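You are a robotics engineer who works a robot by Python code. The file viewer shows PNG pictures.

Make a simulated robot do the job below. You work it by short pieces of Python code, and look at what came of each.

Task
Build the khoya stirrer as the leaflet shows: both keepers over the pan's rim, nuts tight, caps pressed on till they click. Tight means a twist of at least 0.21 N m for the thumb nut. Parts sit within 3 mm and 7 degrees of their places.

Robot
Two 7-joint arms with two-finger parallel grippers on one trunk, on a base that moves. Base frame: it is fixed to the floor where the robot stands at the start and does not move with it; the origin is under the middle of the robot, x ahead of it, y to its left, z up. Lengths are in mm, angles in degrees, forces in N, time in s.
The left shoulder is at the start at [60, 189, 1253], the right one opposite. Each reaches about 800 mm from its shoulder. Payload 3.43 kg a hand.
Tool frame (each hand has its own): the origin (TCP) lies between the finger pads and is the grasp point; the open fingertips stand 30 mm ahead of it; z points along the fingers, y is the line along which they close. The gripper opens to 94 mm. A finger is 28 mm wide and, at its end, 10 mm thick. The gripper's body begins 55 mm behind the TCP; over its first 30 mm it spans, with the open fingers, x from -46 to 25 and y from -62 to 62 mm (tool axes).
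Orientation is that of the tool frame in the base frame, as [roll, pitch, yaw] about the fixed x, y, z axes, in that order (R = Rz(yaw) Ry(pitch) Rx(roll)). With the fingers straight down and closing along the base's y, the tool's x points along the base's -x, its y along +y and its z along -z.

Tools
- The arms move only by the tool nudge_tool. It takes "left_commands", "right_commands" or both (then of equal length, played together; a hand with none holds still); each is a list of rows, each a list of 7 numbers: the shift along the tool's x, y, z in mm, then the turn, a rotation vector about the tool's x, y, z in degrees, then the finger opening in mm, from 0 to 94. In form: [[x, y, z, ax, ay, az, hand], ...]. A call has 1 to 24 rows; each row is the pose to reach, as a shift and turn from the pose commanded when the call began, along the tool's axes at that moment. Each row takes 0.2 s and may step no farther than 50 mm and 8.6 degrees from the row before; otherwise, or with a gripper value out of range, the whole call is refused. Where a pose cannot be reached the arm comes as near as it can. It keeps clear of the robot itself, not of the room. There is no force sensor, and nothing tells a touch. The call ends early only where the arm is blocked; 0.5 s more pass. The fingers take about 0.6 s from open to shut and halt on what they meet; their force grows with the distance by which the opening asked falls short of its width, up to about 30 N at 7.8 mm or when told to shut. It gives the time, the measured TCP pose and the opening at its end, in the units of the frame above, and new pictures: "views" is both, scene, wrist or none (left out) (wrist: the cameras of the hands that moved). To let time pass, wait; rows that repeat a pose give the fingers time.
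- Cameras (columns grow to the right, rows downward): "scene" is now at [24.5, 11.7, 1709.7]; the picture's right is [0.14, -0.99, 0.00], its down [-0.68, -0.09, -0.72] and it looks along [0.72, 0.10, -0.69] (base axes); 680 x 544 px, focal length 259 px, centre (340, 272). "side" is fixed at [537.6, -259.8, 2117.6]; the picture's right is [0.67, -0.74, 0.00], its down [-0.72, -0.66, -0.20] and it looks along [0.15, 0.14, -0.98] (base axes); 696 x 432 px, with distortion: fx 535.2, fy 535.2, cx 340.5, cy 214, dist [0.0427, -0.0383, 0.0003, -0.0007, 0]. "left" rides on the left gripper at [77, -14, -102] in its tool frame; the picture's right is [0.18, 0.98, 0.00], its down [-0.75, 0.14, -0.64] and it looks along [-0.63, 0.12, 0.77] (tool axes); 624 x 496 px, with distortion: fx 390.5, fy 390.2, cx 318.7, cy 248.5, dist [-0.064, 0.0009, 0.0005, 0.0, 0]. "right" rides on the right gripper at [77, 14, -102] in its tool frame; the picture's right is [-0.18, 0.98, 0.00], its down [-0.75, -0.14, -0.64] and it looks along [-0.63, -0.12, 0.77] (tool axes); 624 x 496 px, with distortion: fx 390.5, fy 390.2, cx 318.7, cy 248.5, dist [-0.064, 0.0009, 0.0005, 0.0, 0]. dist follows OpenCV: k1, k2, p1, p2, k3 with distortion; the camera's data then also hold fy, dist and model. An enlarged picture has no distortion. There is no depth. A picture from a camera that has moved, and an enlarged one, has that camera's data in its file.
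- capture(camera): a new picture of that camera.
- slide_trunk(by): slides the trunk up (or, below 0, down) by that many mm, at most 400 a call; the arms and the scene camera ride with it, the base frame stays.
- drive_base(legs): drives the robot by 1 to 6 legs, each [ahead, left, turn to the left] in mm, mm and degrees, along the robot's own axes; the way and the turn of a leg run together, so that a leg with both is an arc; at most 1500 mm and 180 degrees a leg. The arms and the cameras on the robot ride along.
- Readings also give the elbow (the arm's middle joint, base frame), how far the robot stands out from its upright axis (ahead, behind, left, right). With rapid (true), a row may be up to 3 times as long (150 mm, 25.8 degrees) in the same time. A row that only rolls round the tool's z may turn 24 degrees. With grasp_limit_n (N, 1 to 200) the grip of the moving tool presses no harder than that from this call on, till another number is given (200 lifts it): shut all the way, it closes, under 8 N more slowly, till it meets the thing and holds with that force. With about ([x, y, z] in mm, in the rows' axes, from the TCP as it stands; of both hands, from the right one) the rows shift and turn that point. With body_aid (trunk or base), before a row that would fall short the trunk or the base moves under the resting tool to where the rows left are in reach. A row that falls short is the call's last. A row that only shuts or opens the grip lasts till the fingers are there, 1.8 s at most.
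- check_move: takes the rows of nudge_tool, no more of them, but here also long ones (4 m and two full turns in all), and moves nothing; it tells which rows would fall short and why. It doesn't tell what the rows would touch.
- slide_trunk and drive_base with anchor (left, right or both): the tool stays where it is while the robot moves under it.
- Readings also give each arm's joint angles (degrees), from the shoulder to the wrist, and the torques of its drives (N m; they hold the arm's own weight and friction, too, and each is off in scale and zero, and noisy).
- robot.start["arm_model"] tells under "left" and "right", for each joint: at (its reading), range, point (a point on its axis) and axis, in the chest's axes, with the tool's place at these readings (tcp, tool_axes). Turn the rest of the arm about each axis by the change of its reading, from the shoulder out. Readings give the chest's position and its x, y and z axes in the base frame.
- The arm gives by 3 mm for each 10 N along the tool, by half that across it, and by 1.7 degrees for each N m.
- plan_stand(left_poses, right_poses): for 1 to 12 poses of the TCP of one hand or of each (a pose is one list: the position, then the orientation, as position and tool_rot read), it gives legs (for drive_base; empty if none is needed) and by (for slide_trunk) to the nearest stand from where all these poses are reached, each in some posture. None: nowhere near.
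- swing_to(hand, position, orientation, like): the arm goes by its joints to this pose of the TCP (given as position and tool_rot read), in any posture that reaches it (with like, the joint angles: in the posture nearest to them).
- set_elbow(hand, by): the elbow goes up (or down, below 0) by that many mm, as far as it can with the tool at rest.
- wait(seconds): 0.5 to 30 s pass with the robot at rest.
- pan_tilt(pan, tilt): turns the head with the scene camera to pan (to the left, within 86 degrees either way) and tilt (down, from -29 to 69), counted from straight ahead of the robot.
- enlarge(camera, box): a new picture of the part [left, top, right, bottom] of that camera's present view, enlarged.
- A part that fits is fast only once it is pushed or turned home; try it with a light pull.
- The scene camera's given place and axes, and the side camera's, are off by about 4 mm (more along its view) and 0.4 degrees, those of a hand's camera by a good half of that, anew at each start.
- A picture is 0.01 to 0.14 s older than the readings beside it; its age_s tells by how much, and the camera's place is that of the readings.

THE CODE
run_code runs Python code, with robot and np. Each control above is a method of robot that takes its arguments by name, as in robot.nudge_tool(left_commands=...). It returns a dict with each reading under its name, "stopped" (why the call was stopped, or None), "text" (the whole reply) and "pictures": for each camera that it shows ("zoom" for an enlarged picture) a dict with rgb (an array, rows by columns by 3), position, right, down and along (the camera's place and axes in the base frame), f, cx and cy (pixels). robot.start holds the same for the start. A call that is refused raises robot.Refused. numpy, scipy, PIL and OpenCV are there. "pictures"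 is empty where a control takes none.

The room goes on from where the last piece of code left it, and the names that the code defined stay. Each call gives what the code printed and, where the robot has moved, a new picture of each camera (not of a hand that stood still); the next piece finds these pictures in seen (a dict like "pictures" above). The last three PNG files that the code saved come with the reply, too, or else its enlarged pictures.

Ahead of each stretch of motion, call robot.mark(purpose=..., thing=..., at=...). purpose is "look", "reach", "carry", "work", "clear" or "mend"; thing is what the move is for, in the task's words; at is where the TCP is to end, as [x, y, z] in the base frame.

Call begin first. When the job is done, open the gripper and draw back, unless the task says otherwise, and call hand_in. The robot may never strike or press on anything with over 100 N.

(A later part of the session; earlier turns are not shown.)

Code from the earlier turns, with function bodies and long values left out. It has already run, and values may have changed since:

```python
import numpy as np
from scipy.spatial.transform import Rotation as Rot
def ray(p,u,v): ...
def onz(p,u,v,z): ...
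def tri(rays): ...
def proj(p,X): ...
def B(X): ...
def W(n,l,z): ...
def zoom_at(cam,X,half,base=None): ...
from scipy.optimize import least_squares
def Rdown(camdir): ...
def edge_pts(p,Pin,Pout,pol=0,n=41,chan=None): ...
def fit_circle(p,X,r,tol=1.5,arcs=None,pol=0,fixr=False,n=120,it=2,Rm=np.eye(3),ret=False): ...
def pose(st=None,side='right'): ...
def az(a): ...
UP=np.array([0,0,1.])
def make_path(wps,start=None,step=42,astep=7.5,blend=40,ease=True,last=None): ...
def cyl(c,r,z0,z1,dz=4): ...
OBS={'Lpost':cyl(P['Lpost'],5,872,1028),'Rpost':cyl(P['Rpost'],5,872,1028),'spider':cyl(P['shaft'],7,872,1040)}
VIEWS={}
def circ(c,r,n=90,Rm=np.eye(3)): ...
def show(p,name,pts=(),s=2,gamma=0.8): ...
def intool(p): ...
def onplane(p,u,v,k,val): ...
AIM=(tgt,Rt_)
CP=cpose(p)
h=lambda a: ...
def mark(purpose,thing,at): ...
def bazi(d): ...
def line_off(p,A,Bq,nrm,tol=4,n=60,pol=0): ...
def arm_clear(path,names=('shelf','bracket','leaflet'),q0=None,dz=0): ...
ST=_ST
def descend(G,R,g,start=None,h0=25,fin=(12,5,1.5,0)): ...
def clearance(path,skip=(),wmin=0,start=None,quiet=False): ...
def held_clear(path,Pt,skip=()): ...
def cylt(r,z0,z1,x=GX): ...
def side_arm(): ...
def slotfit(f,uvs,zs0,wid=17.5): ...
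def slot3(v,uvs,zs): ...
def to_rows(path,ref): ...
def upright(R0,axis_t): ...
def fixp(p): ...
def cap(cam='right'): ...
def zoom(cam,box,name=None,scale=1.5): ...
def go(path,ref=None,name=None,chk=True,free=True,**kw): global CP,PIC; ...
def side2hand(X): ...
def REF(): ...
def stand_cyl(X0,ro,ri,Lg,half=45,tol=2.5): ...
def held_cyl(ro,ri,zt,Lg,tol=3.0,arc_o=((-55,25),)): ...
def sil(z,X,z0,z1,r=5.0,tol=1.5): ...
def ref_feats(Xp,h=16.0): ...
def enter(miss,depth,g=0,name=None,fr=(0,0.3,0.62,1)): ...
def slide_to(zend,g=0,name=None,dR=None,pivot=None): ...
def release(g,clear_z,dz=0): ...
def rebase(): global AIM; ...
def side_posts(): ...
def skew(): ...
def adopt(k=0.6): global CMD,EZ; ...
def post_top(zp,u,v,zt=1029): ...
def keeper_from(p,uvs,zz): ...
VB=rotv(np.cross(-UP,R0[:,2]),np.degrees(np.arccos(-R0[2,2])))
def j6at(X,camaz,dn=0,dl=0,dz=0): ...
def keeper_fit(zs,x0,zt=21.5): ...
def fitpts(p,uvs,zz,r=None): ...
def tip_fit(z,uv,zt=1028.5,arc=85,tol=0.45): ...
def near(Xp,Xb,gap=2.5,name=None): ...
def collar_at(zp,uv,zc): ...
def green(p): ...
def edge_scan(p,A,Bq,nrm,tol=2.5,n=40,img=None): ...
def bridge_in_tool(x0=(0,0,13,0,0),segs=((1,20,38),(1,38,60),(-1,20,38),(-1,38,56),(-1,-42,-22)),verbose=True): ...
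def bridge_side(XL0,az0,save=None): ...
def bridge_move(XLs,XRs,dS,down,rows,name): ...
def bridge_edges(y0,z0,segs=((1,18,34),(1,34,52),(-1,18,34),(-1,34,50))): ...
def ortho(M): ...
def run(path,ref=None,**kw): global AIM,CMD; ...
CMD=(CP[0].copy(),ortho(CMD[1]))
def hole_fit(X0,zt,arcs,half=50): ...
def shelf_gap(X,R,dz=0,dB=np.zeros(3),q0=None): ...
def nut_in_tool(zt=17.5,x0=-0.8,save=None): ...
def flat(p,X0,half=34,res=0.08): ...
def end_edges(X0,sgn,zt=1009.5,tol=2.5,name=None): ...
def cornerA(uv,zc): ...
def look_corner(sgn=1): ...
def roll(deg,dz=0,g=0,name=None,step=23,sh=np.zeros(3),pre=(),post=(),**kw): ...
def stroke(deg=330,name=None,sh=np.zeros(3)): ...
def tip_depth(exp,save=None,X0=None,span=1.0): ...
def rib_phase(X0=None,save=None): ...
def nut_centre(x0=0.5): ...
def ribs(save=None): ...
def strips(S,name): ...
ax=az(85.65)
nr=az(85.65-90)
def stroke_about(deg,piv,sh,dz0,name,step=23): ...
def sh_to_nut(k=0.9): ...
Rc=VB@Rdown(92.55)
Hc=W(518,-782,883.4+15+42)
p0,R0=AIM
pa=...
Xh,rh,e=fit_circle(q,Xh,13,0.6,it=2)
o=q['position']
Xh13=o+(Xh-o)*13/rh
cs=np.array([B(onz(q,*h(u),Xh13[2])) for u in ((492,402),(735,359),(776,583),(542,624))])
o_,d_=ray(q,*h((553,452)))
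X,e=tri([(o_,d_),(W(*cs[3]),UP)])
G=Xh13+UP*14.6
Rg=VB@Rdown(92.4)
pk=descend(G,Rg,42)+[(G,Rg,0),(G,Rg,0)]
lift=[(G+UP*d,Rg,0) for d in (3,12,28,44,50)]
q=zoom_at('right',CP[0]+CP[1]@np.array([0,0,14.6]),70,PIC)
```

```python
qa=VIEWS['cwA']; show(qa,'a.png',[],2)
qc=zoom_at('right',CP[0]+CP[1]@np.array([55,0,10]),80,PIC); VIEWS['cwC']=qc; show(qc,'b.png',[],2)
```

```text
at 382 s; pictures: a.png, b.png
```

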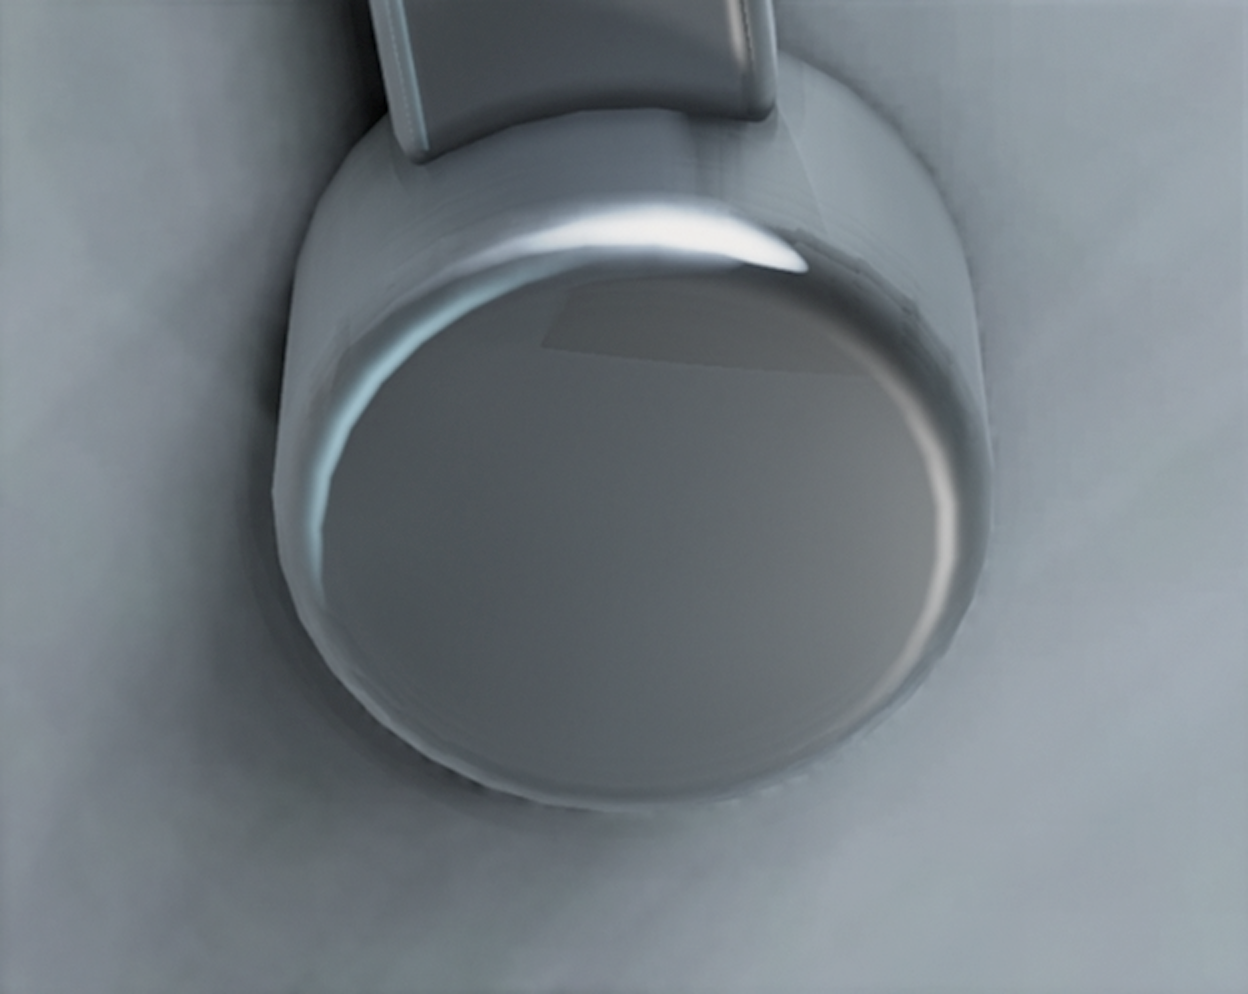

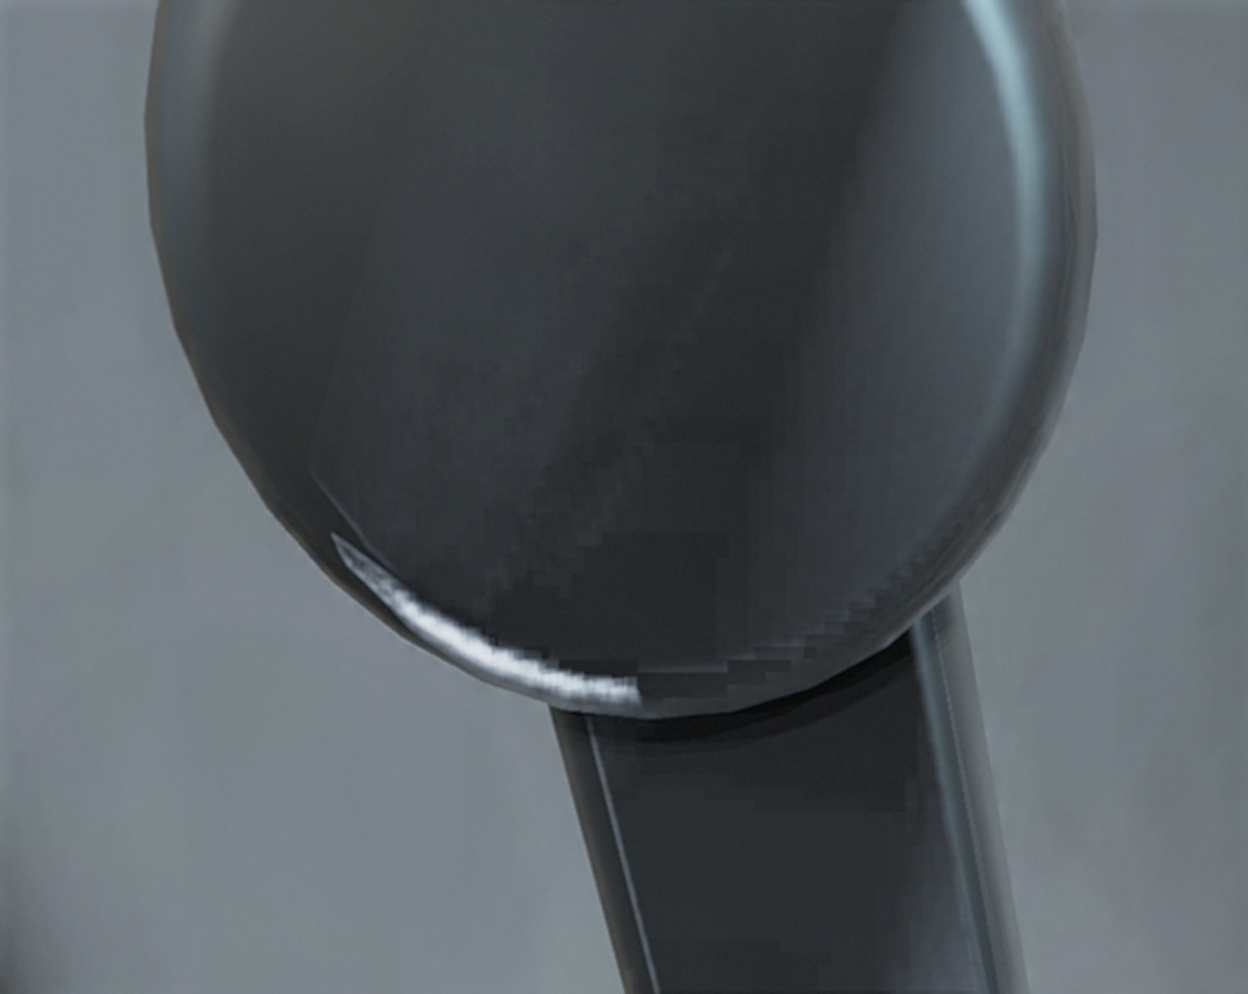

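```python
def hub_in_tool(q,uvs,s=10.75):
    f=intool(q); P=np.array([[s/2,-s/2,0],[s/2,s/2,0],[-s/2,s/2,0],[-s/2,-s/2,0]]); U=np.array([h(u) for u in uvs])
    def res(v,free): 
        Rm=Rot.from_rotvec(np.radians([v[4]*free,v[5]*free,v[3]])).as_matrix(); return (proj(f,v[:3]+P@Rm.T)-U).ravel()
    out=[]
    for free in (0,1):
        s_=least_squares(lambda v:np.r_[res(v,free),1e-3*v[4:]],[0,0,15,0,0,0]); print('hub',s_.x.round(2),np.abs(s_.fun).max().round(2)); out.append(s_.x)
    return out
hv=hub_in_tool(VIEWS['hubC'],((476,441),(737,401),(779,618),(526,657)))
# counterweight: outline on the tray, and in the hand
pa_=[(274,490),(280,565),(305,630),(385,725),(500,792),(640,811),(780,778),(890,708),(960,615),(992,500)]
for zz in (884,886,888):
    X_,r_,e_=fitpts(qa,pa_,zz); print(zz,B(X_),round(r_,2),round(e_,2),'dist to hub',np.linalg.norm((X_-W(518.0,-781.13,0))[:2]).round(2))
pc_=[(145,120),(150,222),(175,328),(215,420),(268,505),(335,580),(410,641),(495,688),(660,718),(745,708),(825,683),(895,640),(960,580),(1010,512),(1055,420),(1085,330),(1097,235),(1090,140)]
f=intool(qc)
for zz in (8,10,12,14):
    Q=np.array([onplane(f,*h(u),2,zz) for u in pc_]); s_=least_squares(lambda v:np.hypot(Q[:,0]-v[0],Q[:,1]-v[1])-v[2],[55,0,15]); print(zz,s_.x.round(2),np.abs(s_.fun).max().round(2),'dist',np.hypot(*(s_.x[:2]-hv[0][:2])).round(2))
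```

```text
hub [-2.68 -0.17 16.16  0.52  0.    0.  ] 1.07
hub [-3.16 -0.27 16.87  0.7   0.85 -1.15] 0.5
884 [ 515.36 -721.44  884.  ] 16.73 0.23 dist to hub 59.75
886 [ 515.25 -722.72  886.  ] 16.54 0.23 dist to hub 58.47
888 [ 515.14 -724.01  888.  ] 16.36 0.23 dist to hub 57.19
8 [59.09  1.09 15.82] 0.11 dist 61.79
10 [58.79  0.83 16.11] 0.11 dist 61.48
12 [58.48  0.57 16.4 ] 0.12 dist 61.17
14 [58.18  0.3  16.69] 0.12 dist 60.86
at 382 s; pictures: none, as the robot has not moved
```

```python
c,R=CP
qb1=zoom_at('right',c+R@np.array([27,0,28]),62,PIC); qb2=zoom_at('right',c+R@np.array([-42,0,28]),52,PIC)
def ln(x0,x1,y,z): return np.array([c+R@np.array([x,y,z]) for x in np.linspace(x0,x1,12)])
show(qb1,'a.png',[ln(14,40,-8,27),ln(14,40,8,33)],2); show(qb2,'b.png',[ln(-75,-20,-8,27),ln(-75,-20,8,33)],2)
```

```text
at 382 s; pictures: a.png, b.png
```

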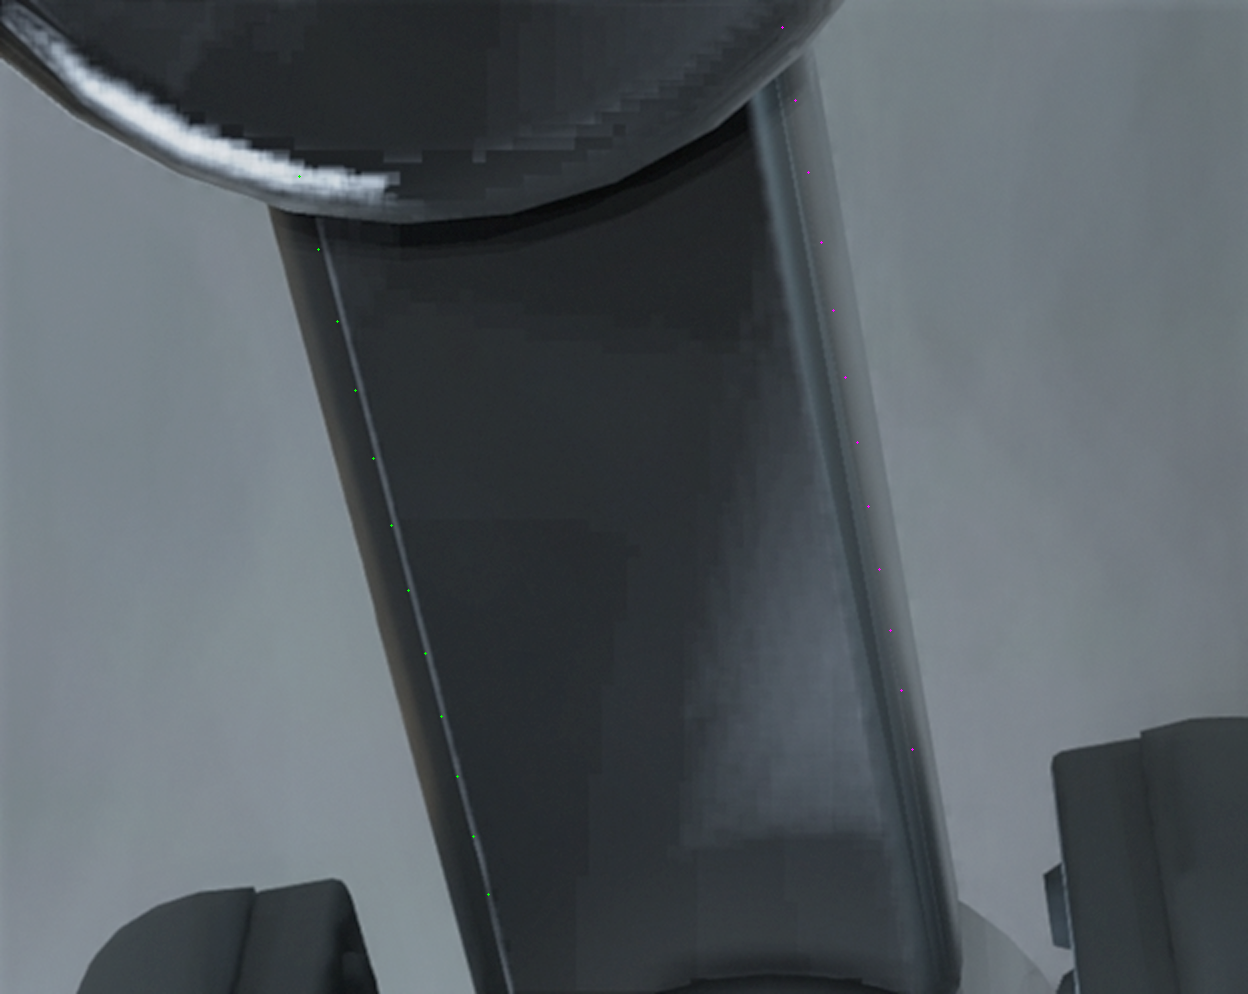

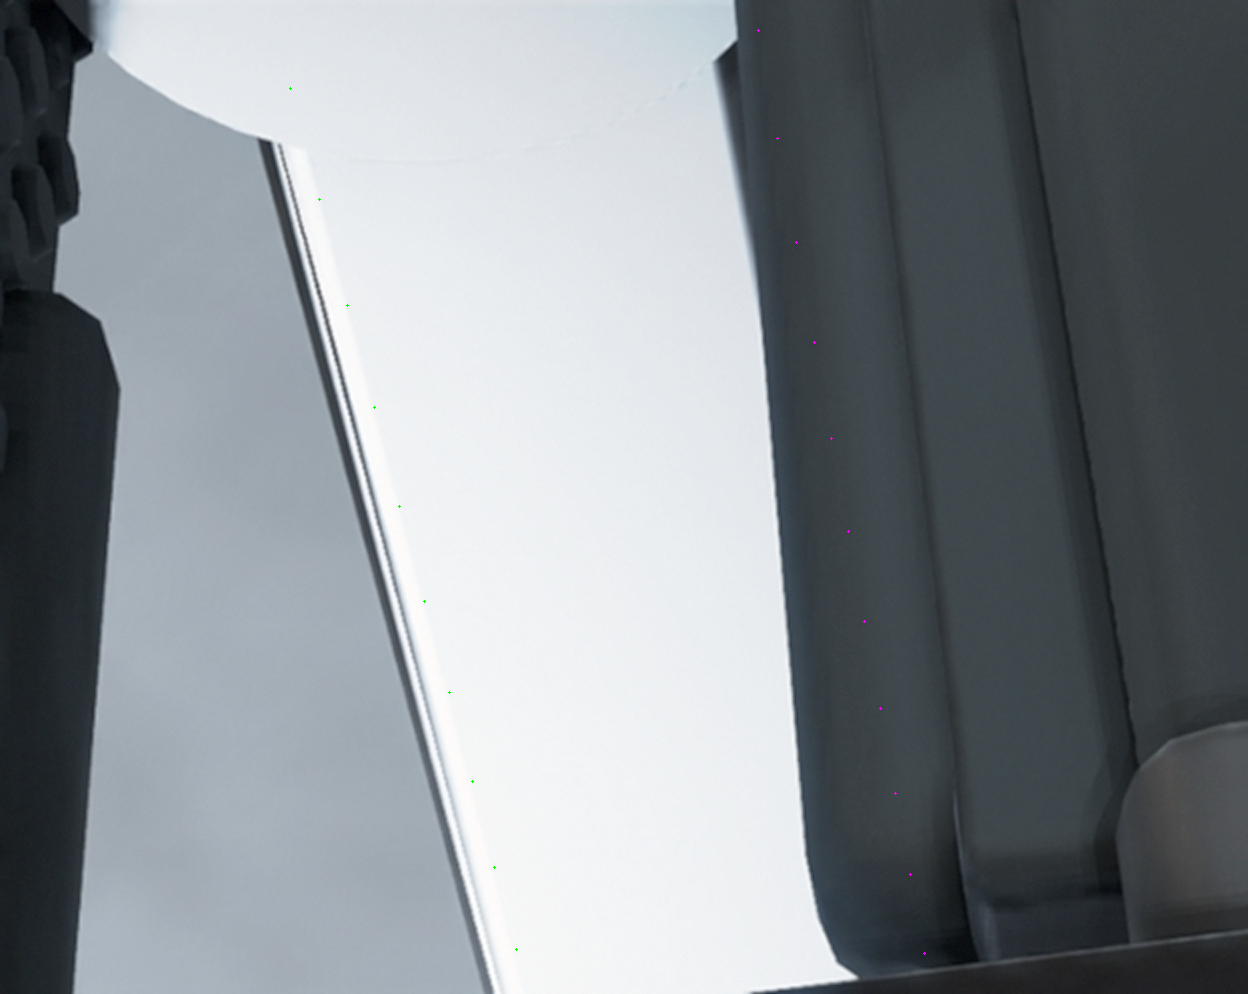

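```python
def sil_rays(q,x0,x1,y,z,tol=0.7,n=40,pol=0):
    c,R=CP; Cq=np.array([c+R@np.array([x,y,z]) for x in np.linspace(x0,x1,n)]); nr_=R[:,1]
    tt,s=edge_pts(q,Cq-nr_*tol,Cq+nr_*tol,pol,n=61); P=Cq+np.outer((2*tt-1)*tol,nr_); ok=s>0.3*np.median(s[s>0]); D=(P[ok]-q['position'])@R; return D/np.linalg.norm(D,axis=1)[:,None]
def plane(D):
    n_=np.linalg.svd(D)[2][-1]; r=np.abs(D@n_); k=r<3*np.median(r)+1e-6; n_=np.linalg.svd(D[k])[2][-1]; return n_,np.median(r)*140
f1=intool(qb1); f2=intool(qb2)
for f,us in ((f1,((269,205),(476,993),(815,50),(958,905))),(f2,((258,140),(484,993)))): print([onplane(f,*h(u),2,27).round(2) for u in us])
DL=np.vstack([sil_rays(qb1,12,34,-9.35,27,0.6),sil_rays(qb2,-72,-25,-9.95,27,0.45,pol=-1)]); DRr=sil_rays(qb1,11,37,9.05,27,0.45,pol=1)
(n1,e1),(n2,e2)=plane(DL),plane(DRr); d=np.cross(n1,n2); d/=np.linalg.norm(d)*np.sign(d[0]); print('bar dir',d,np.degrees(d[1:]),e1,e2)
```

```text
[array([39.3 , -9.21, 27.  ]), array([10.14, -9.39, 27.  ]), array([40.72,  9.24, 27.  ]), array([10.38,  9.  , 27.  ])]
[array([-22.02,  -9.55,  27.  ]), array([-67.37,  -9.75,  27.  ])]
bar dir [ 1.    0.02 -0.08] [ 1.18 -4.77] 0.00993597088105869 0.09083102997544126
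at 382 s; pictures: none, as the robot has not moved
```

```python
pd=cap('side'); ps=cap('scene'); S0=W(598,-364.5,1035)
z1=zoom_at('side',S0,58,pd); z2=zoom_at('scene',S0,20,ps); z3=zoom_at('side',S0,16,pd)
sq=np.array([S0+UP*0.8+az(85.65)*a_+az(-4.35)*b_ for a_,b_ in ((5,5),(5,-5),(-5,-5),(-5,5))])
show(z1,'a.png',[],2); show(z2,'b.png',[sq],2); show(z3,'c.png',[sq],2)
```

```text
at 382 s; pictures: a.png, b.png, c.png
```

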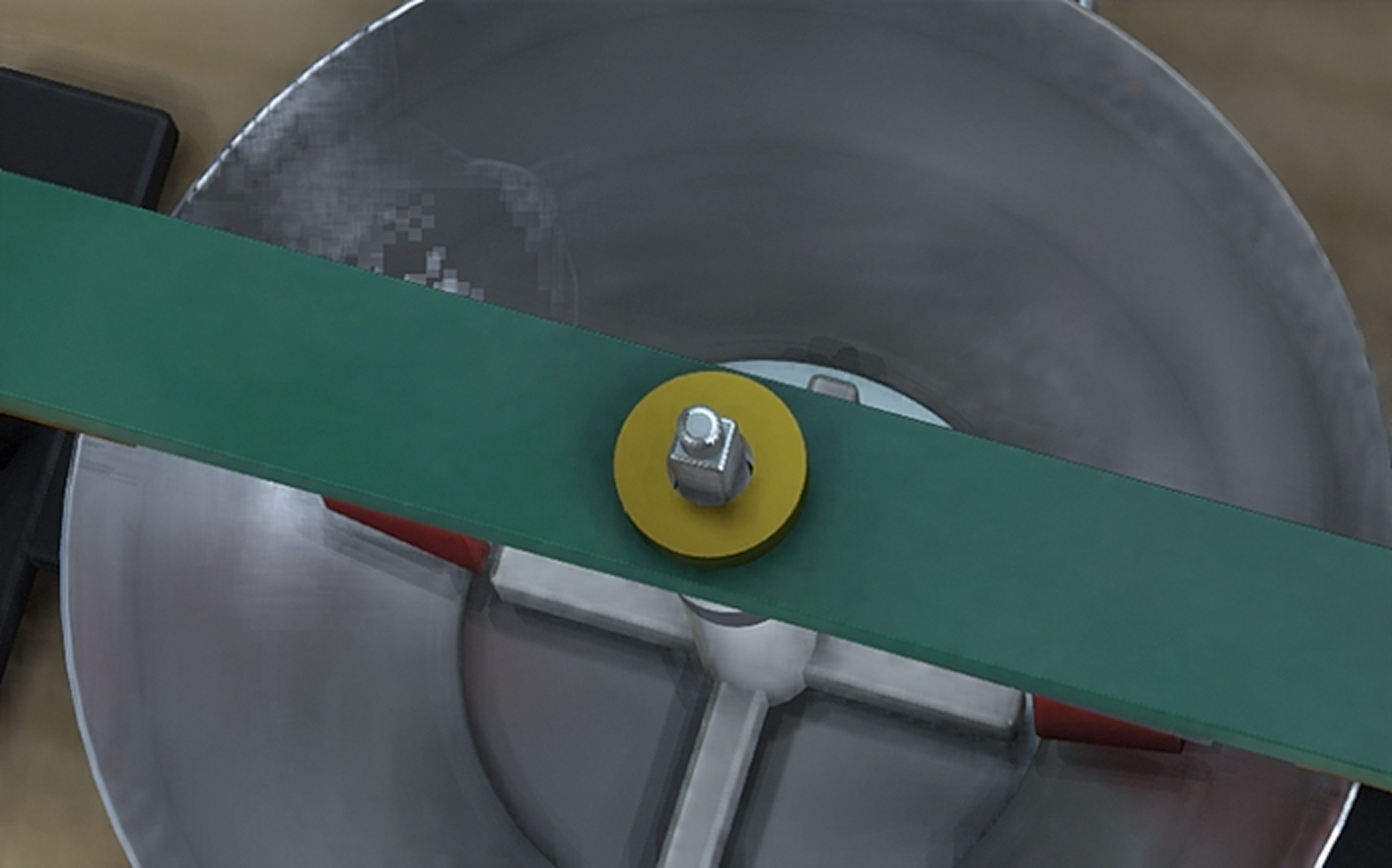

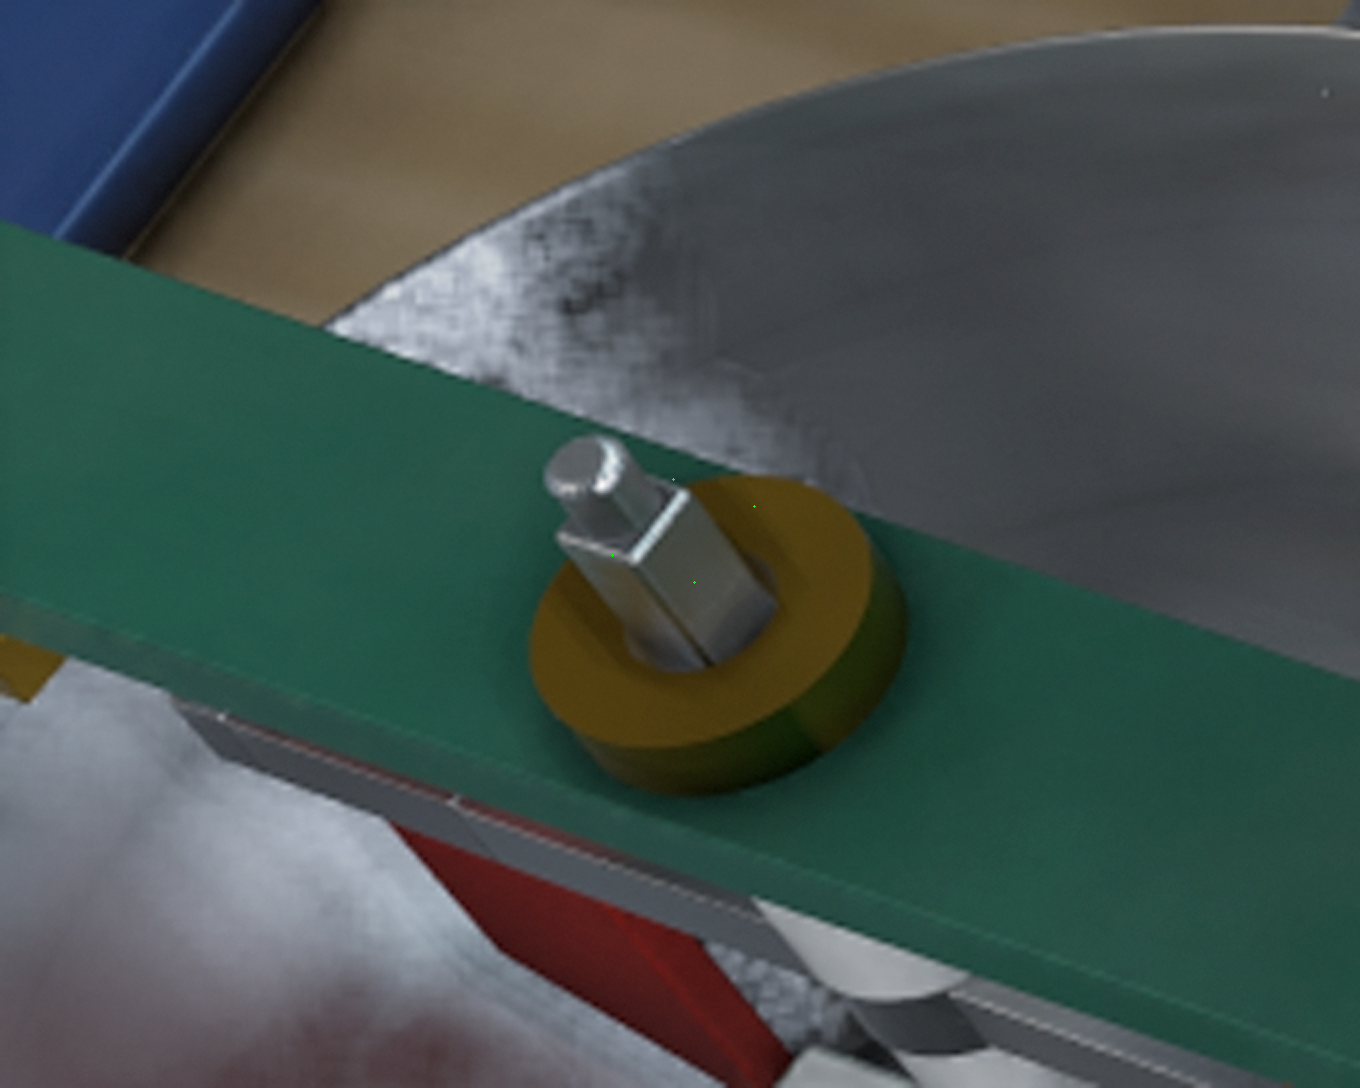

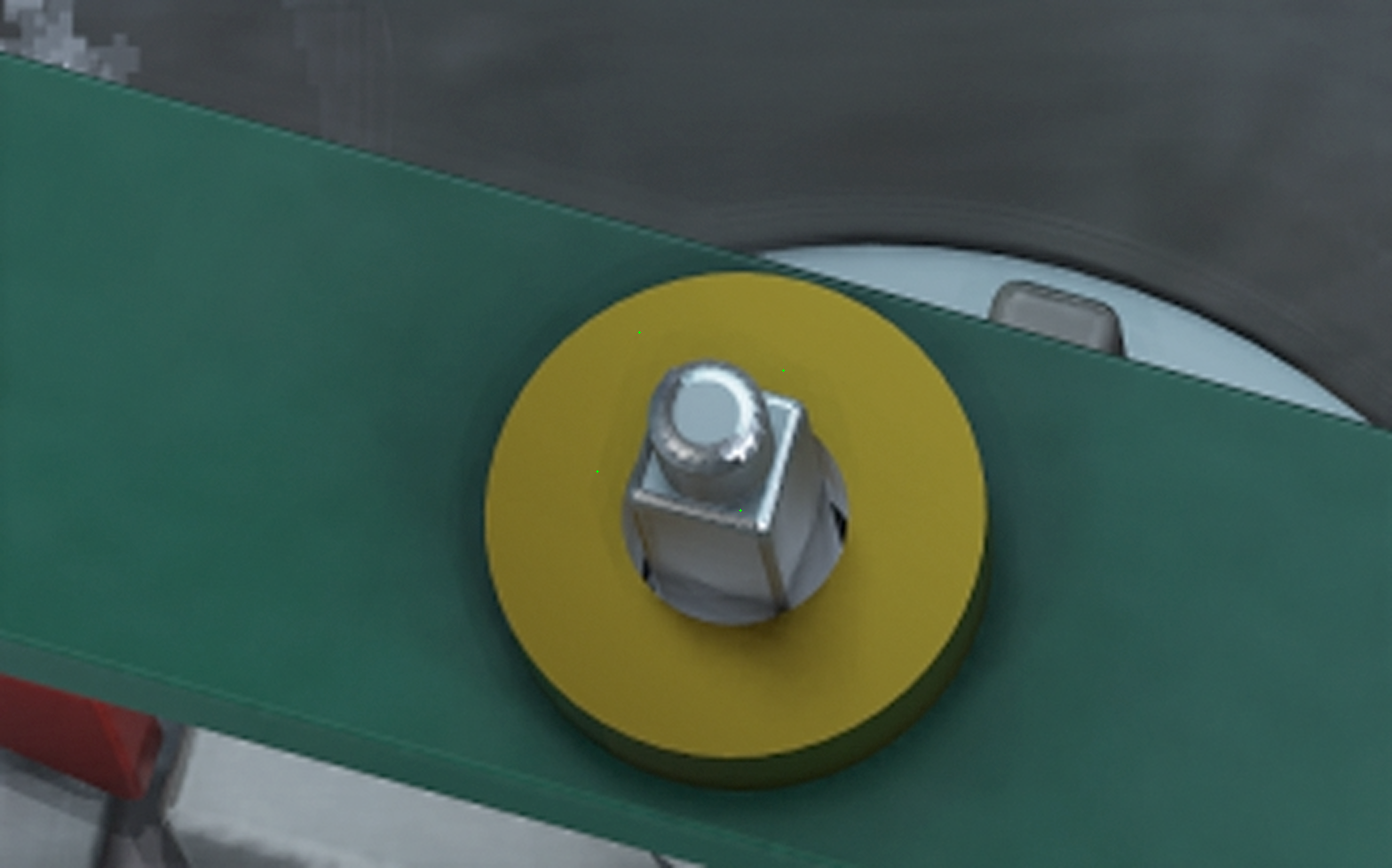

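```python
Xf,rf,e=fit_circle(z3,onz(z3,*h((736,514)),1018.5),17,1.0,arcs=[(-100,100)],it=3); print('flange side',B(Xf),rf,e)
Xs=onz(z3,*h((709,418)),1018.5+27.3); print('tip side',B(Xs-Xf))
Xf2,rf2,e=fit_circle(z2,onz(z2,*h((700,612)),1018.5),17,1.5,arcs=[(-40,140)],it=3,fixr=True); print('flange scene',B(Xf2),rf2,e)
for zt in (26.5,27.3,28.1): print(zt,B(onz(z3,*h((709,417)),1018.5+zt)-Xf),B(onz(z2,*h((582,466)),1018.5+zt)-Xf2))
a_,b_=onz(z1,*h((500,594)),885),onz(z1,*h((1010,736)),885); print('paddle',bazi(a_-b_)); a_,b_=onz(z1,*h((0,170)),1009.5),onz(z1,*h((1390,548)),1009.5); print('bridge',bazi(a_-b_))
HT=np.array([-2.7,-0.17,16.2]); HL=18.1
Rp=VB@Rdown(86.0); Hp=W(598,-364.5,1046.3+7)-Rp@(HT+[0,0,HL])
p0,R0=AIM
ca_=make_path([(p0+UP*40,R0,0),(W(530,-730,1075),VB@Rdown(91),0),(W(570,-560,1112),VB@Rdown(88),0),(Hp+UP*34,Rp,0),(Hp,Rp,0)],start=(p0,R0,0),step=36,blend=24)
Pt=np.vstack([cylt(13,16,34.5,0),cylt(17,10,34.5,0)+[58.5,0,0],cylt(4,-26,34.5,0)+[-90,0,0],np.array([[x,y,34.3] for x in range(-101,60,5) for y in (-9,0,9)])])
print(len(ca_),[B(p).round() for p,R,g in ca_][-4:]); held_clear(ca_,Pt); clearance(ca_,wmin=26); arm_clear(ca_)
print(robot.check_move(right_commands=to_rows(ca_[:23]+[(Hp-UP*36,Rp,0)],AIM))['text'])
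```

```text
flange side [ 596.58 -366.69 1018.5 ] 16.97958916205519 0.021557844885341737
tip side [-0.62 -0.26 27.3 ]
flange scene [ 598.1  -357.84 1018.5 ] 17 0.045581140577546364
26.5 [-0.35 -0.14 26.5 ] [-0.32  0.47 26.5 ]
27.3 [-0.55 -0.24 27.3 ] [-0.71 -0.19 27.3 ]
28.1 [-0.75 -0.34 28.1 ] [-1.11 -0.84 28.1 ]
paddle 85.25189794449227
bridge 85.4632476480529
17 [array([ 591., -411., 1119.]), array([ 596., -377., 1120.]), array([ 598., -362., 1101.]), array([ 598., -362., 1088.])]
held {'shaft': (6.4, 16)}
hand {'shaft': (11.8, 'f2', 16)}
arm {'shelf': (187, 0), 'bracket': (229, 9), 'leaflet': (289, 16)} ik err 0.0 q end [ 26.  48.  23.  55.  -0.  54. 158.] j6 -13.0 55.0 j7 104.0 158.0
every row is in reach
at 382 s; pictures: scene, side
```

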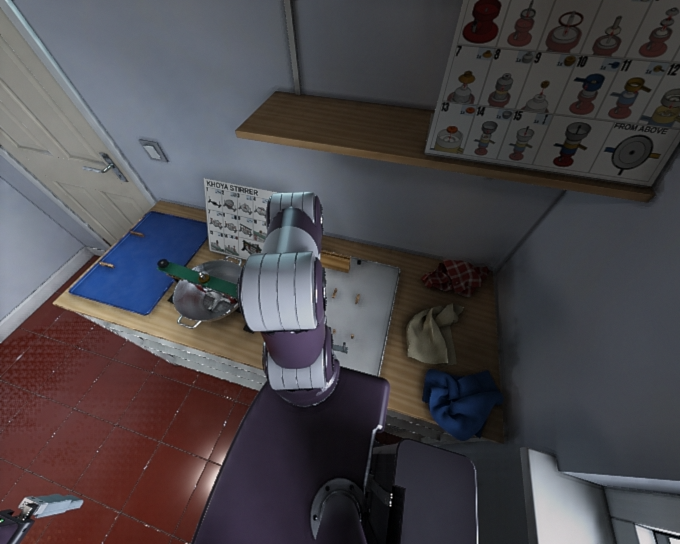

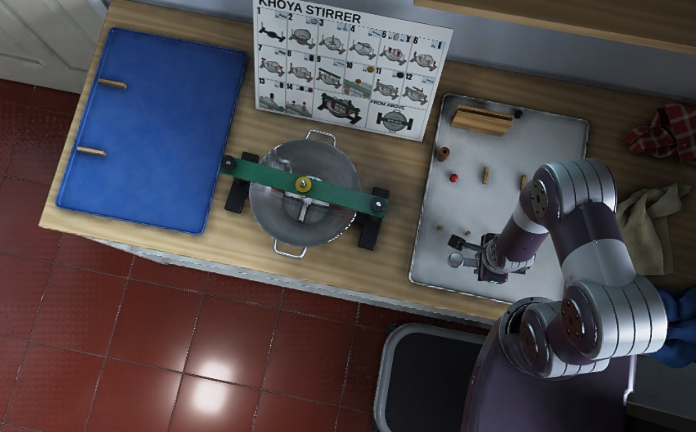

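```python
TIPOFF=W(-0.58,-0.22,0)-W(0,0,0)+UP*27.3
go(ca_,ref=AIM,name='crankhover2')
c,R=CP
qh=zoom_at('right',c+R@HT,70,PIC); show(qh,'a.png',[],2)
qf=zoom_at('right',W(598,-364.5,1018.5),80,PIC); show(qf,'b.png',[circ(W(598,-364.5,1018.5),17)],2)
```

```text
t 386.8 at [ 595.46 -358.99 1092.2 ] off aim [-2.88  2.83  4.6 ] e [-1.83  0.87  5.05] tcp-cmd [-2.58  2.14  3.45] rot [-0.3   0.09 -0.6 ] w 25.3 
 q [25.7, 48.9, 18.4, 60.2, -0.2, 52.1, 158.2] tq [0.19, -15.38, -11.04, -7.2, -0.04, -0.05, -0.05]
at 387 s; pictures: scene, right, side, a.png, b.png
```

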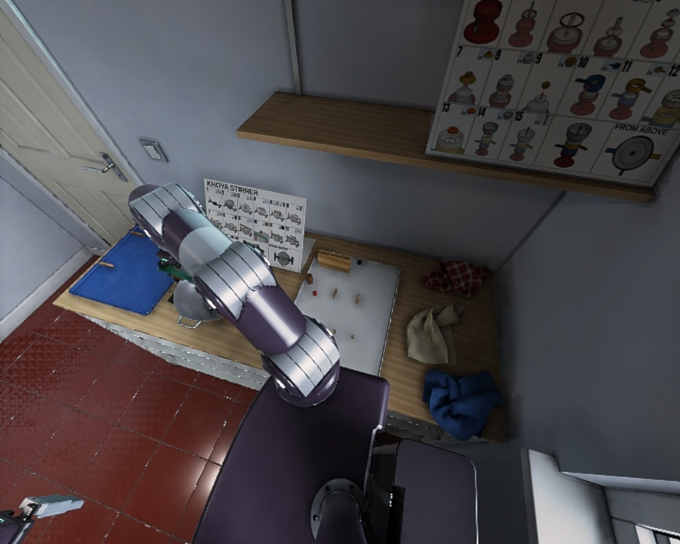

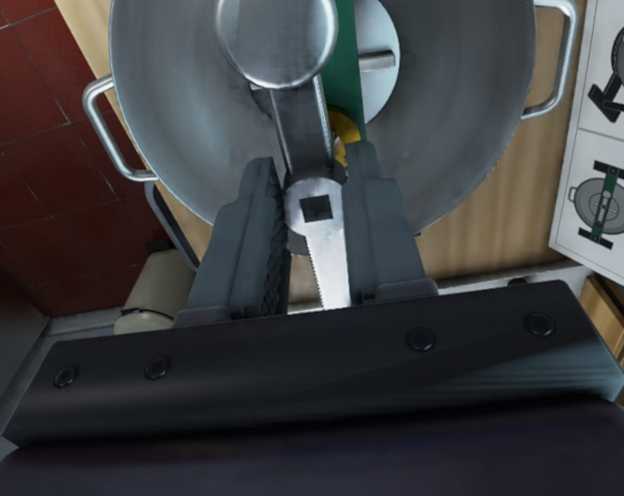

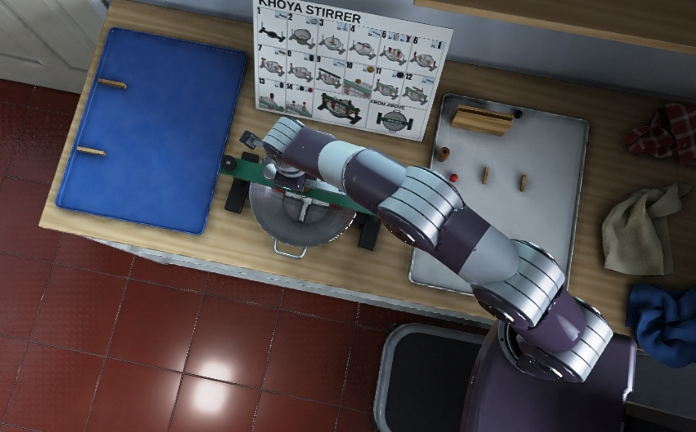

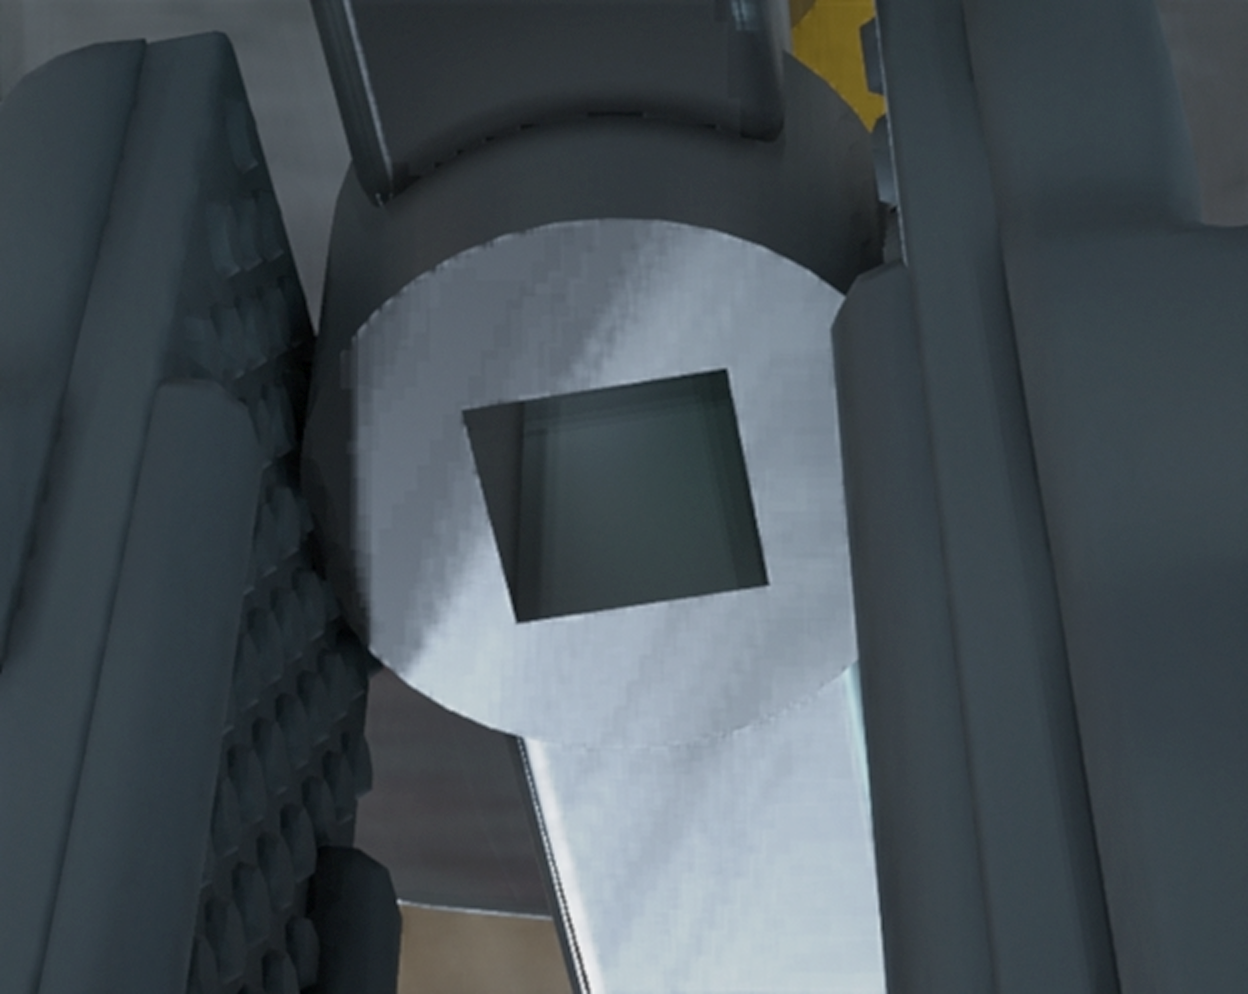

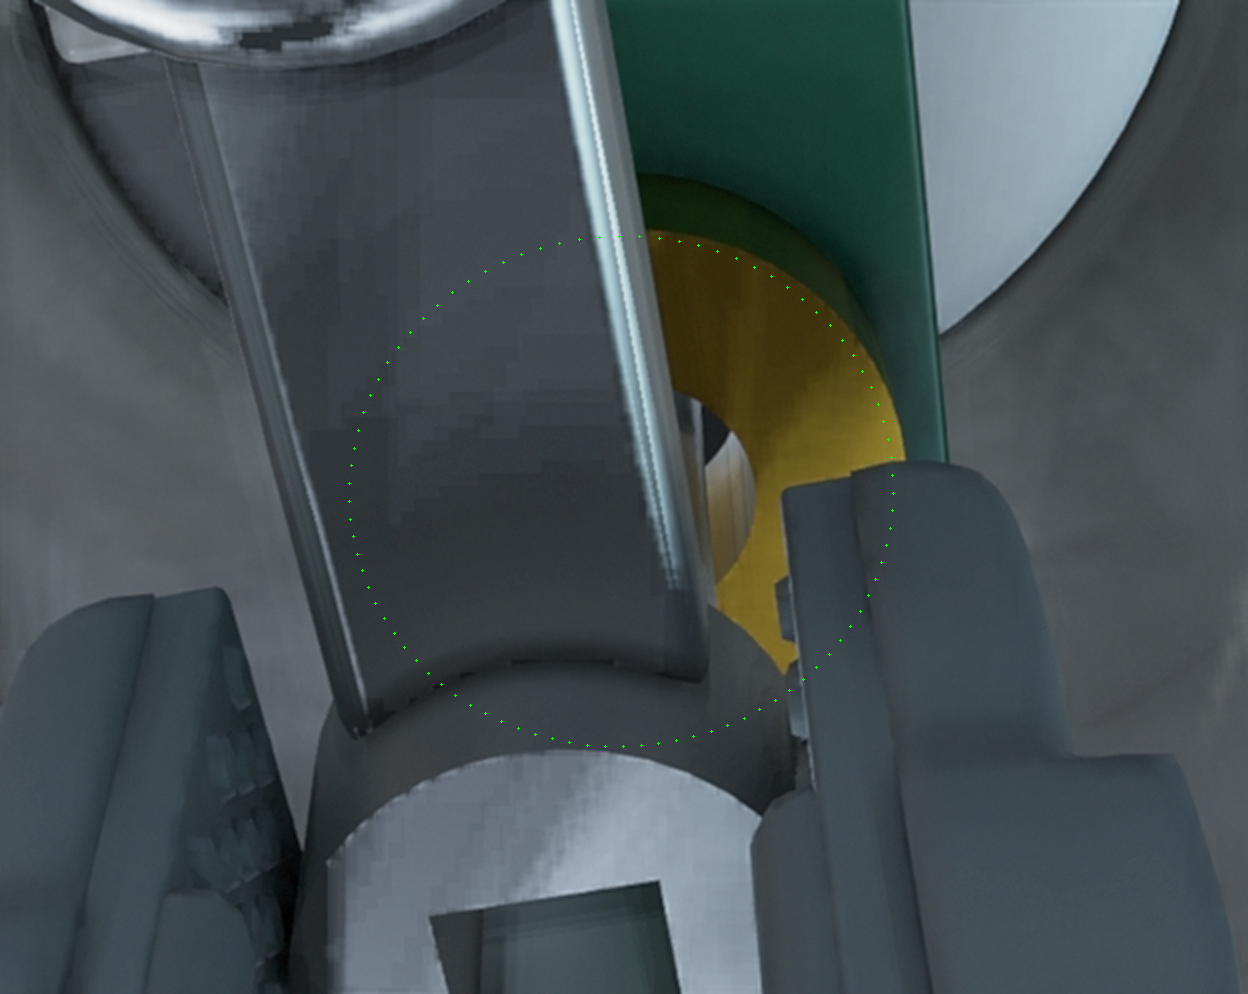

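```python
Xb_,rb,e=fit_circle(z3,Xf,7.7,0.7,arcs=[(95,290)],it=3); print('bore r',rb,e,B(Xb_-Xf))
def flange_fit(X0,ao=(-2,78),ai=(-50,58),save=None,half=50,rb=7.7):
    q=zoom_at('right',X0+az(30)*9,half,PIC)
    _,_,e1,P1=fit_circle(q,X0,17,1.5,arcs=[ao],fixr=True,it=3,ret=True,n=240); Xo,_,_=fit_circle(q,X0,17,1.5,arcs=[ao],fixr=True,it=3)
    _,_,e2,P2=fit_circle(q,Xo,rb,0.6,arcs=[ai],fixr=True,it=2,ret=True,n=240); o=q['position']
    def res(v):
        out=[]
        for P,r in ((P1,17),(P2,rb)):
            Q=o+(P-o)*((v[2]-o[2])/(P[:,2]-o[2]))[:,None]; out+=list(np.hypot(Q[:,0]-v[0],Q[:,1]-v[1])-r)
        return out
    s_=least_squares(res,Xo,loss='cauchy',f_scale=0.03); X=s_.x; print('flange',B(X),'fixed-z',B(Xo),np.median(np.abs(s_.fun)).round(3))
    if save: show(q,save,[circ(X,17),circ(X,rb)],2)
    return X,Xo
XF,XF0=flange_fit(W(598.7,-364,1018.5),save='a.png',rb=rb)
hv=hub_in_tool(qh,((462,410),(727,369),(769,584),(517,623)))
c,R=CP; Xhb=c+R@(hv[0][:3]+[0,0,HL]); print('hub bottom',B(Xhb),'miss',B(XF+TIPOFF-Xhb),B(XF0+TIPOFF-Xhb),'tool down',B(R[:,2]*100))
C=np.r_[XF[:2],XF[2]-9]; o1=line_off(qf,C+nr*20+ax*8,C+nr*20+ax*28,nr,tol=1.2); print('bridge edge',o1,np.degrees(o1[1]/20),'camaz',bazi(R[:,0]))
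```

```text
bore r 7.696690511275056 0.010093627470824096 [-0.05 -0.    0.  ]
flange [ 598.84 -363.51 1020.71] fixed-z [ 598.82 -364.39 1018.5 ] 0.013
hub [-2.21 -0.16 15.6   0.16  0.    0.  ] 0.5
hub [-2.06 -0.13 15.37  0.25  0.24  0.46] 0.24
hub bottom [ 595.37 -361.15 1058.5 ] miss [  2.89  -2.59 -10.49] [  2.87  -3.46 -12.7 ] tool down [   0.59    0.12 -100.  ]
bridge edge (np.float64(0.37285293698873767), np.float64(0.17531388693904992), 0.0035836436279494954) 0.5022372905820623 camaz 86.59866548522984
at 387 s; pictures: a.png
```

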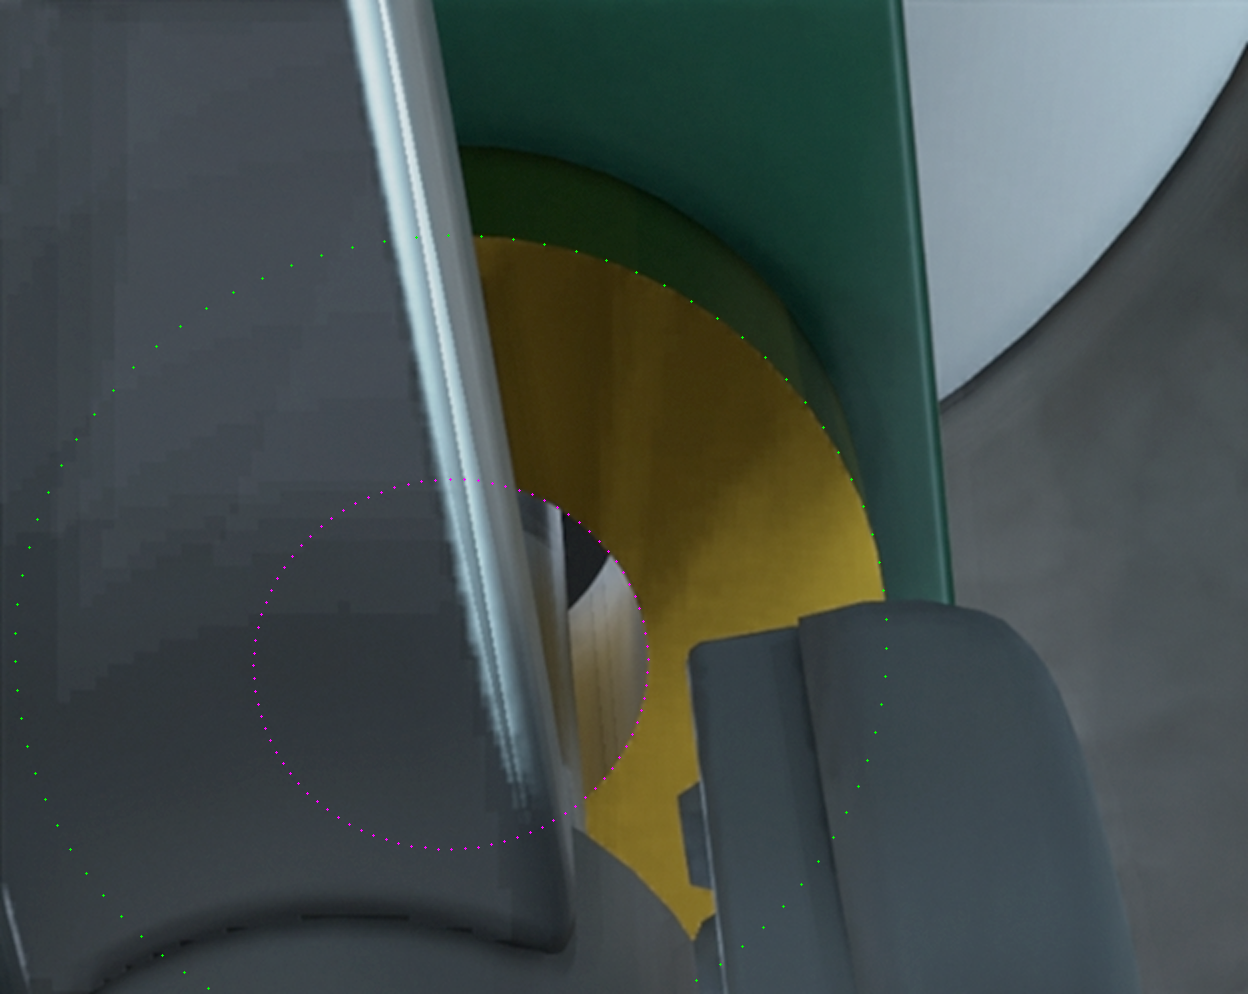

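```python
HT=np.array([-2.45,-0.17,15.9])
p0,R0=REF(); m=W(2.9,-2.4,0)-W(0,0,0); R1=R0@Rot.from_rotvec([0,0,np.radians(1.3)]).as_matrix()
go([(p0+m*0.7-UP*1.5,R1,0),(p0+m-UP*5,R1,0),(p0+m-UP*7.5,R1,0)],ref=REF(),chk=False,name='crank3')
def crank_miss(X0,save='a.png',ao=(5,76),ai=(-40,52)):
    XF,XF0=flange_fit(X0,ao,ai,save=save,rb=rb); c,R=CP; Xhb=c+R@(HT+[0,0,HL]); m=XF+TIPOFF-Xhb; print('miss',B(m),'camaz',round(bazi(R[:,0]),2)); return XF,m
XF,m=crank_miss(XF-UP*1.0)
```

```text
t 387.7 at [ 598.69 -360.49 1080.46] off aim [ 0.34  0.9  -4.24] e [-1.5   1.76  1.12] tcp-cmd [-3.24  2.83  2.05] rot [-0.13  0.07 -0.29] w 25.3 
 q [26.1, 49.7, 18.8, 60.0, -0.2, 51.3, 159.3] tq [-0.02, -15.97, -11.16, -6.95, -0.07, -0.09, -0.04]
flange [ 599.76 -361.64 1024.06] fixed-z [ 599.67 -363.64 1019.71] 0.241
miss [0.77 1.02 4.9 ] camaz 84.99
at 388 s; pictures: scene, right, side, a.png
```

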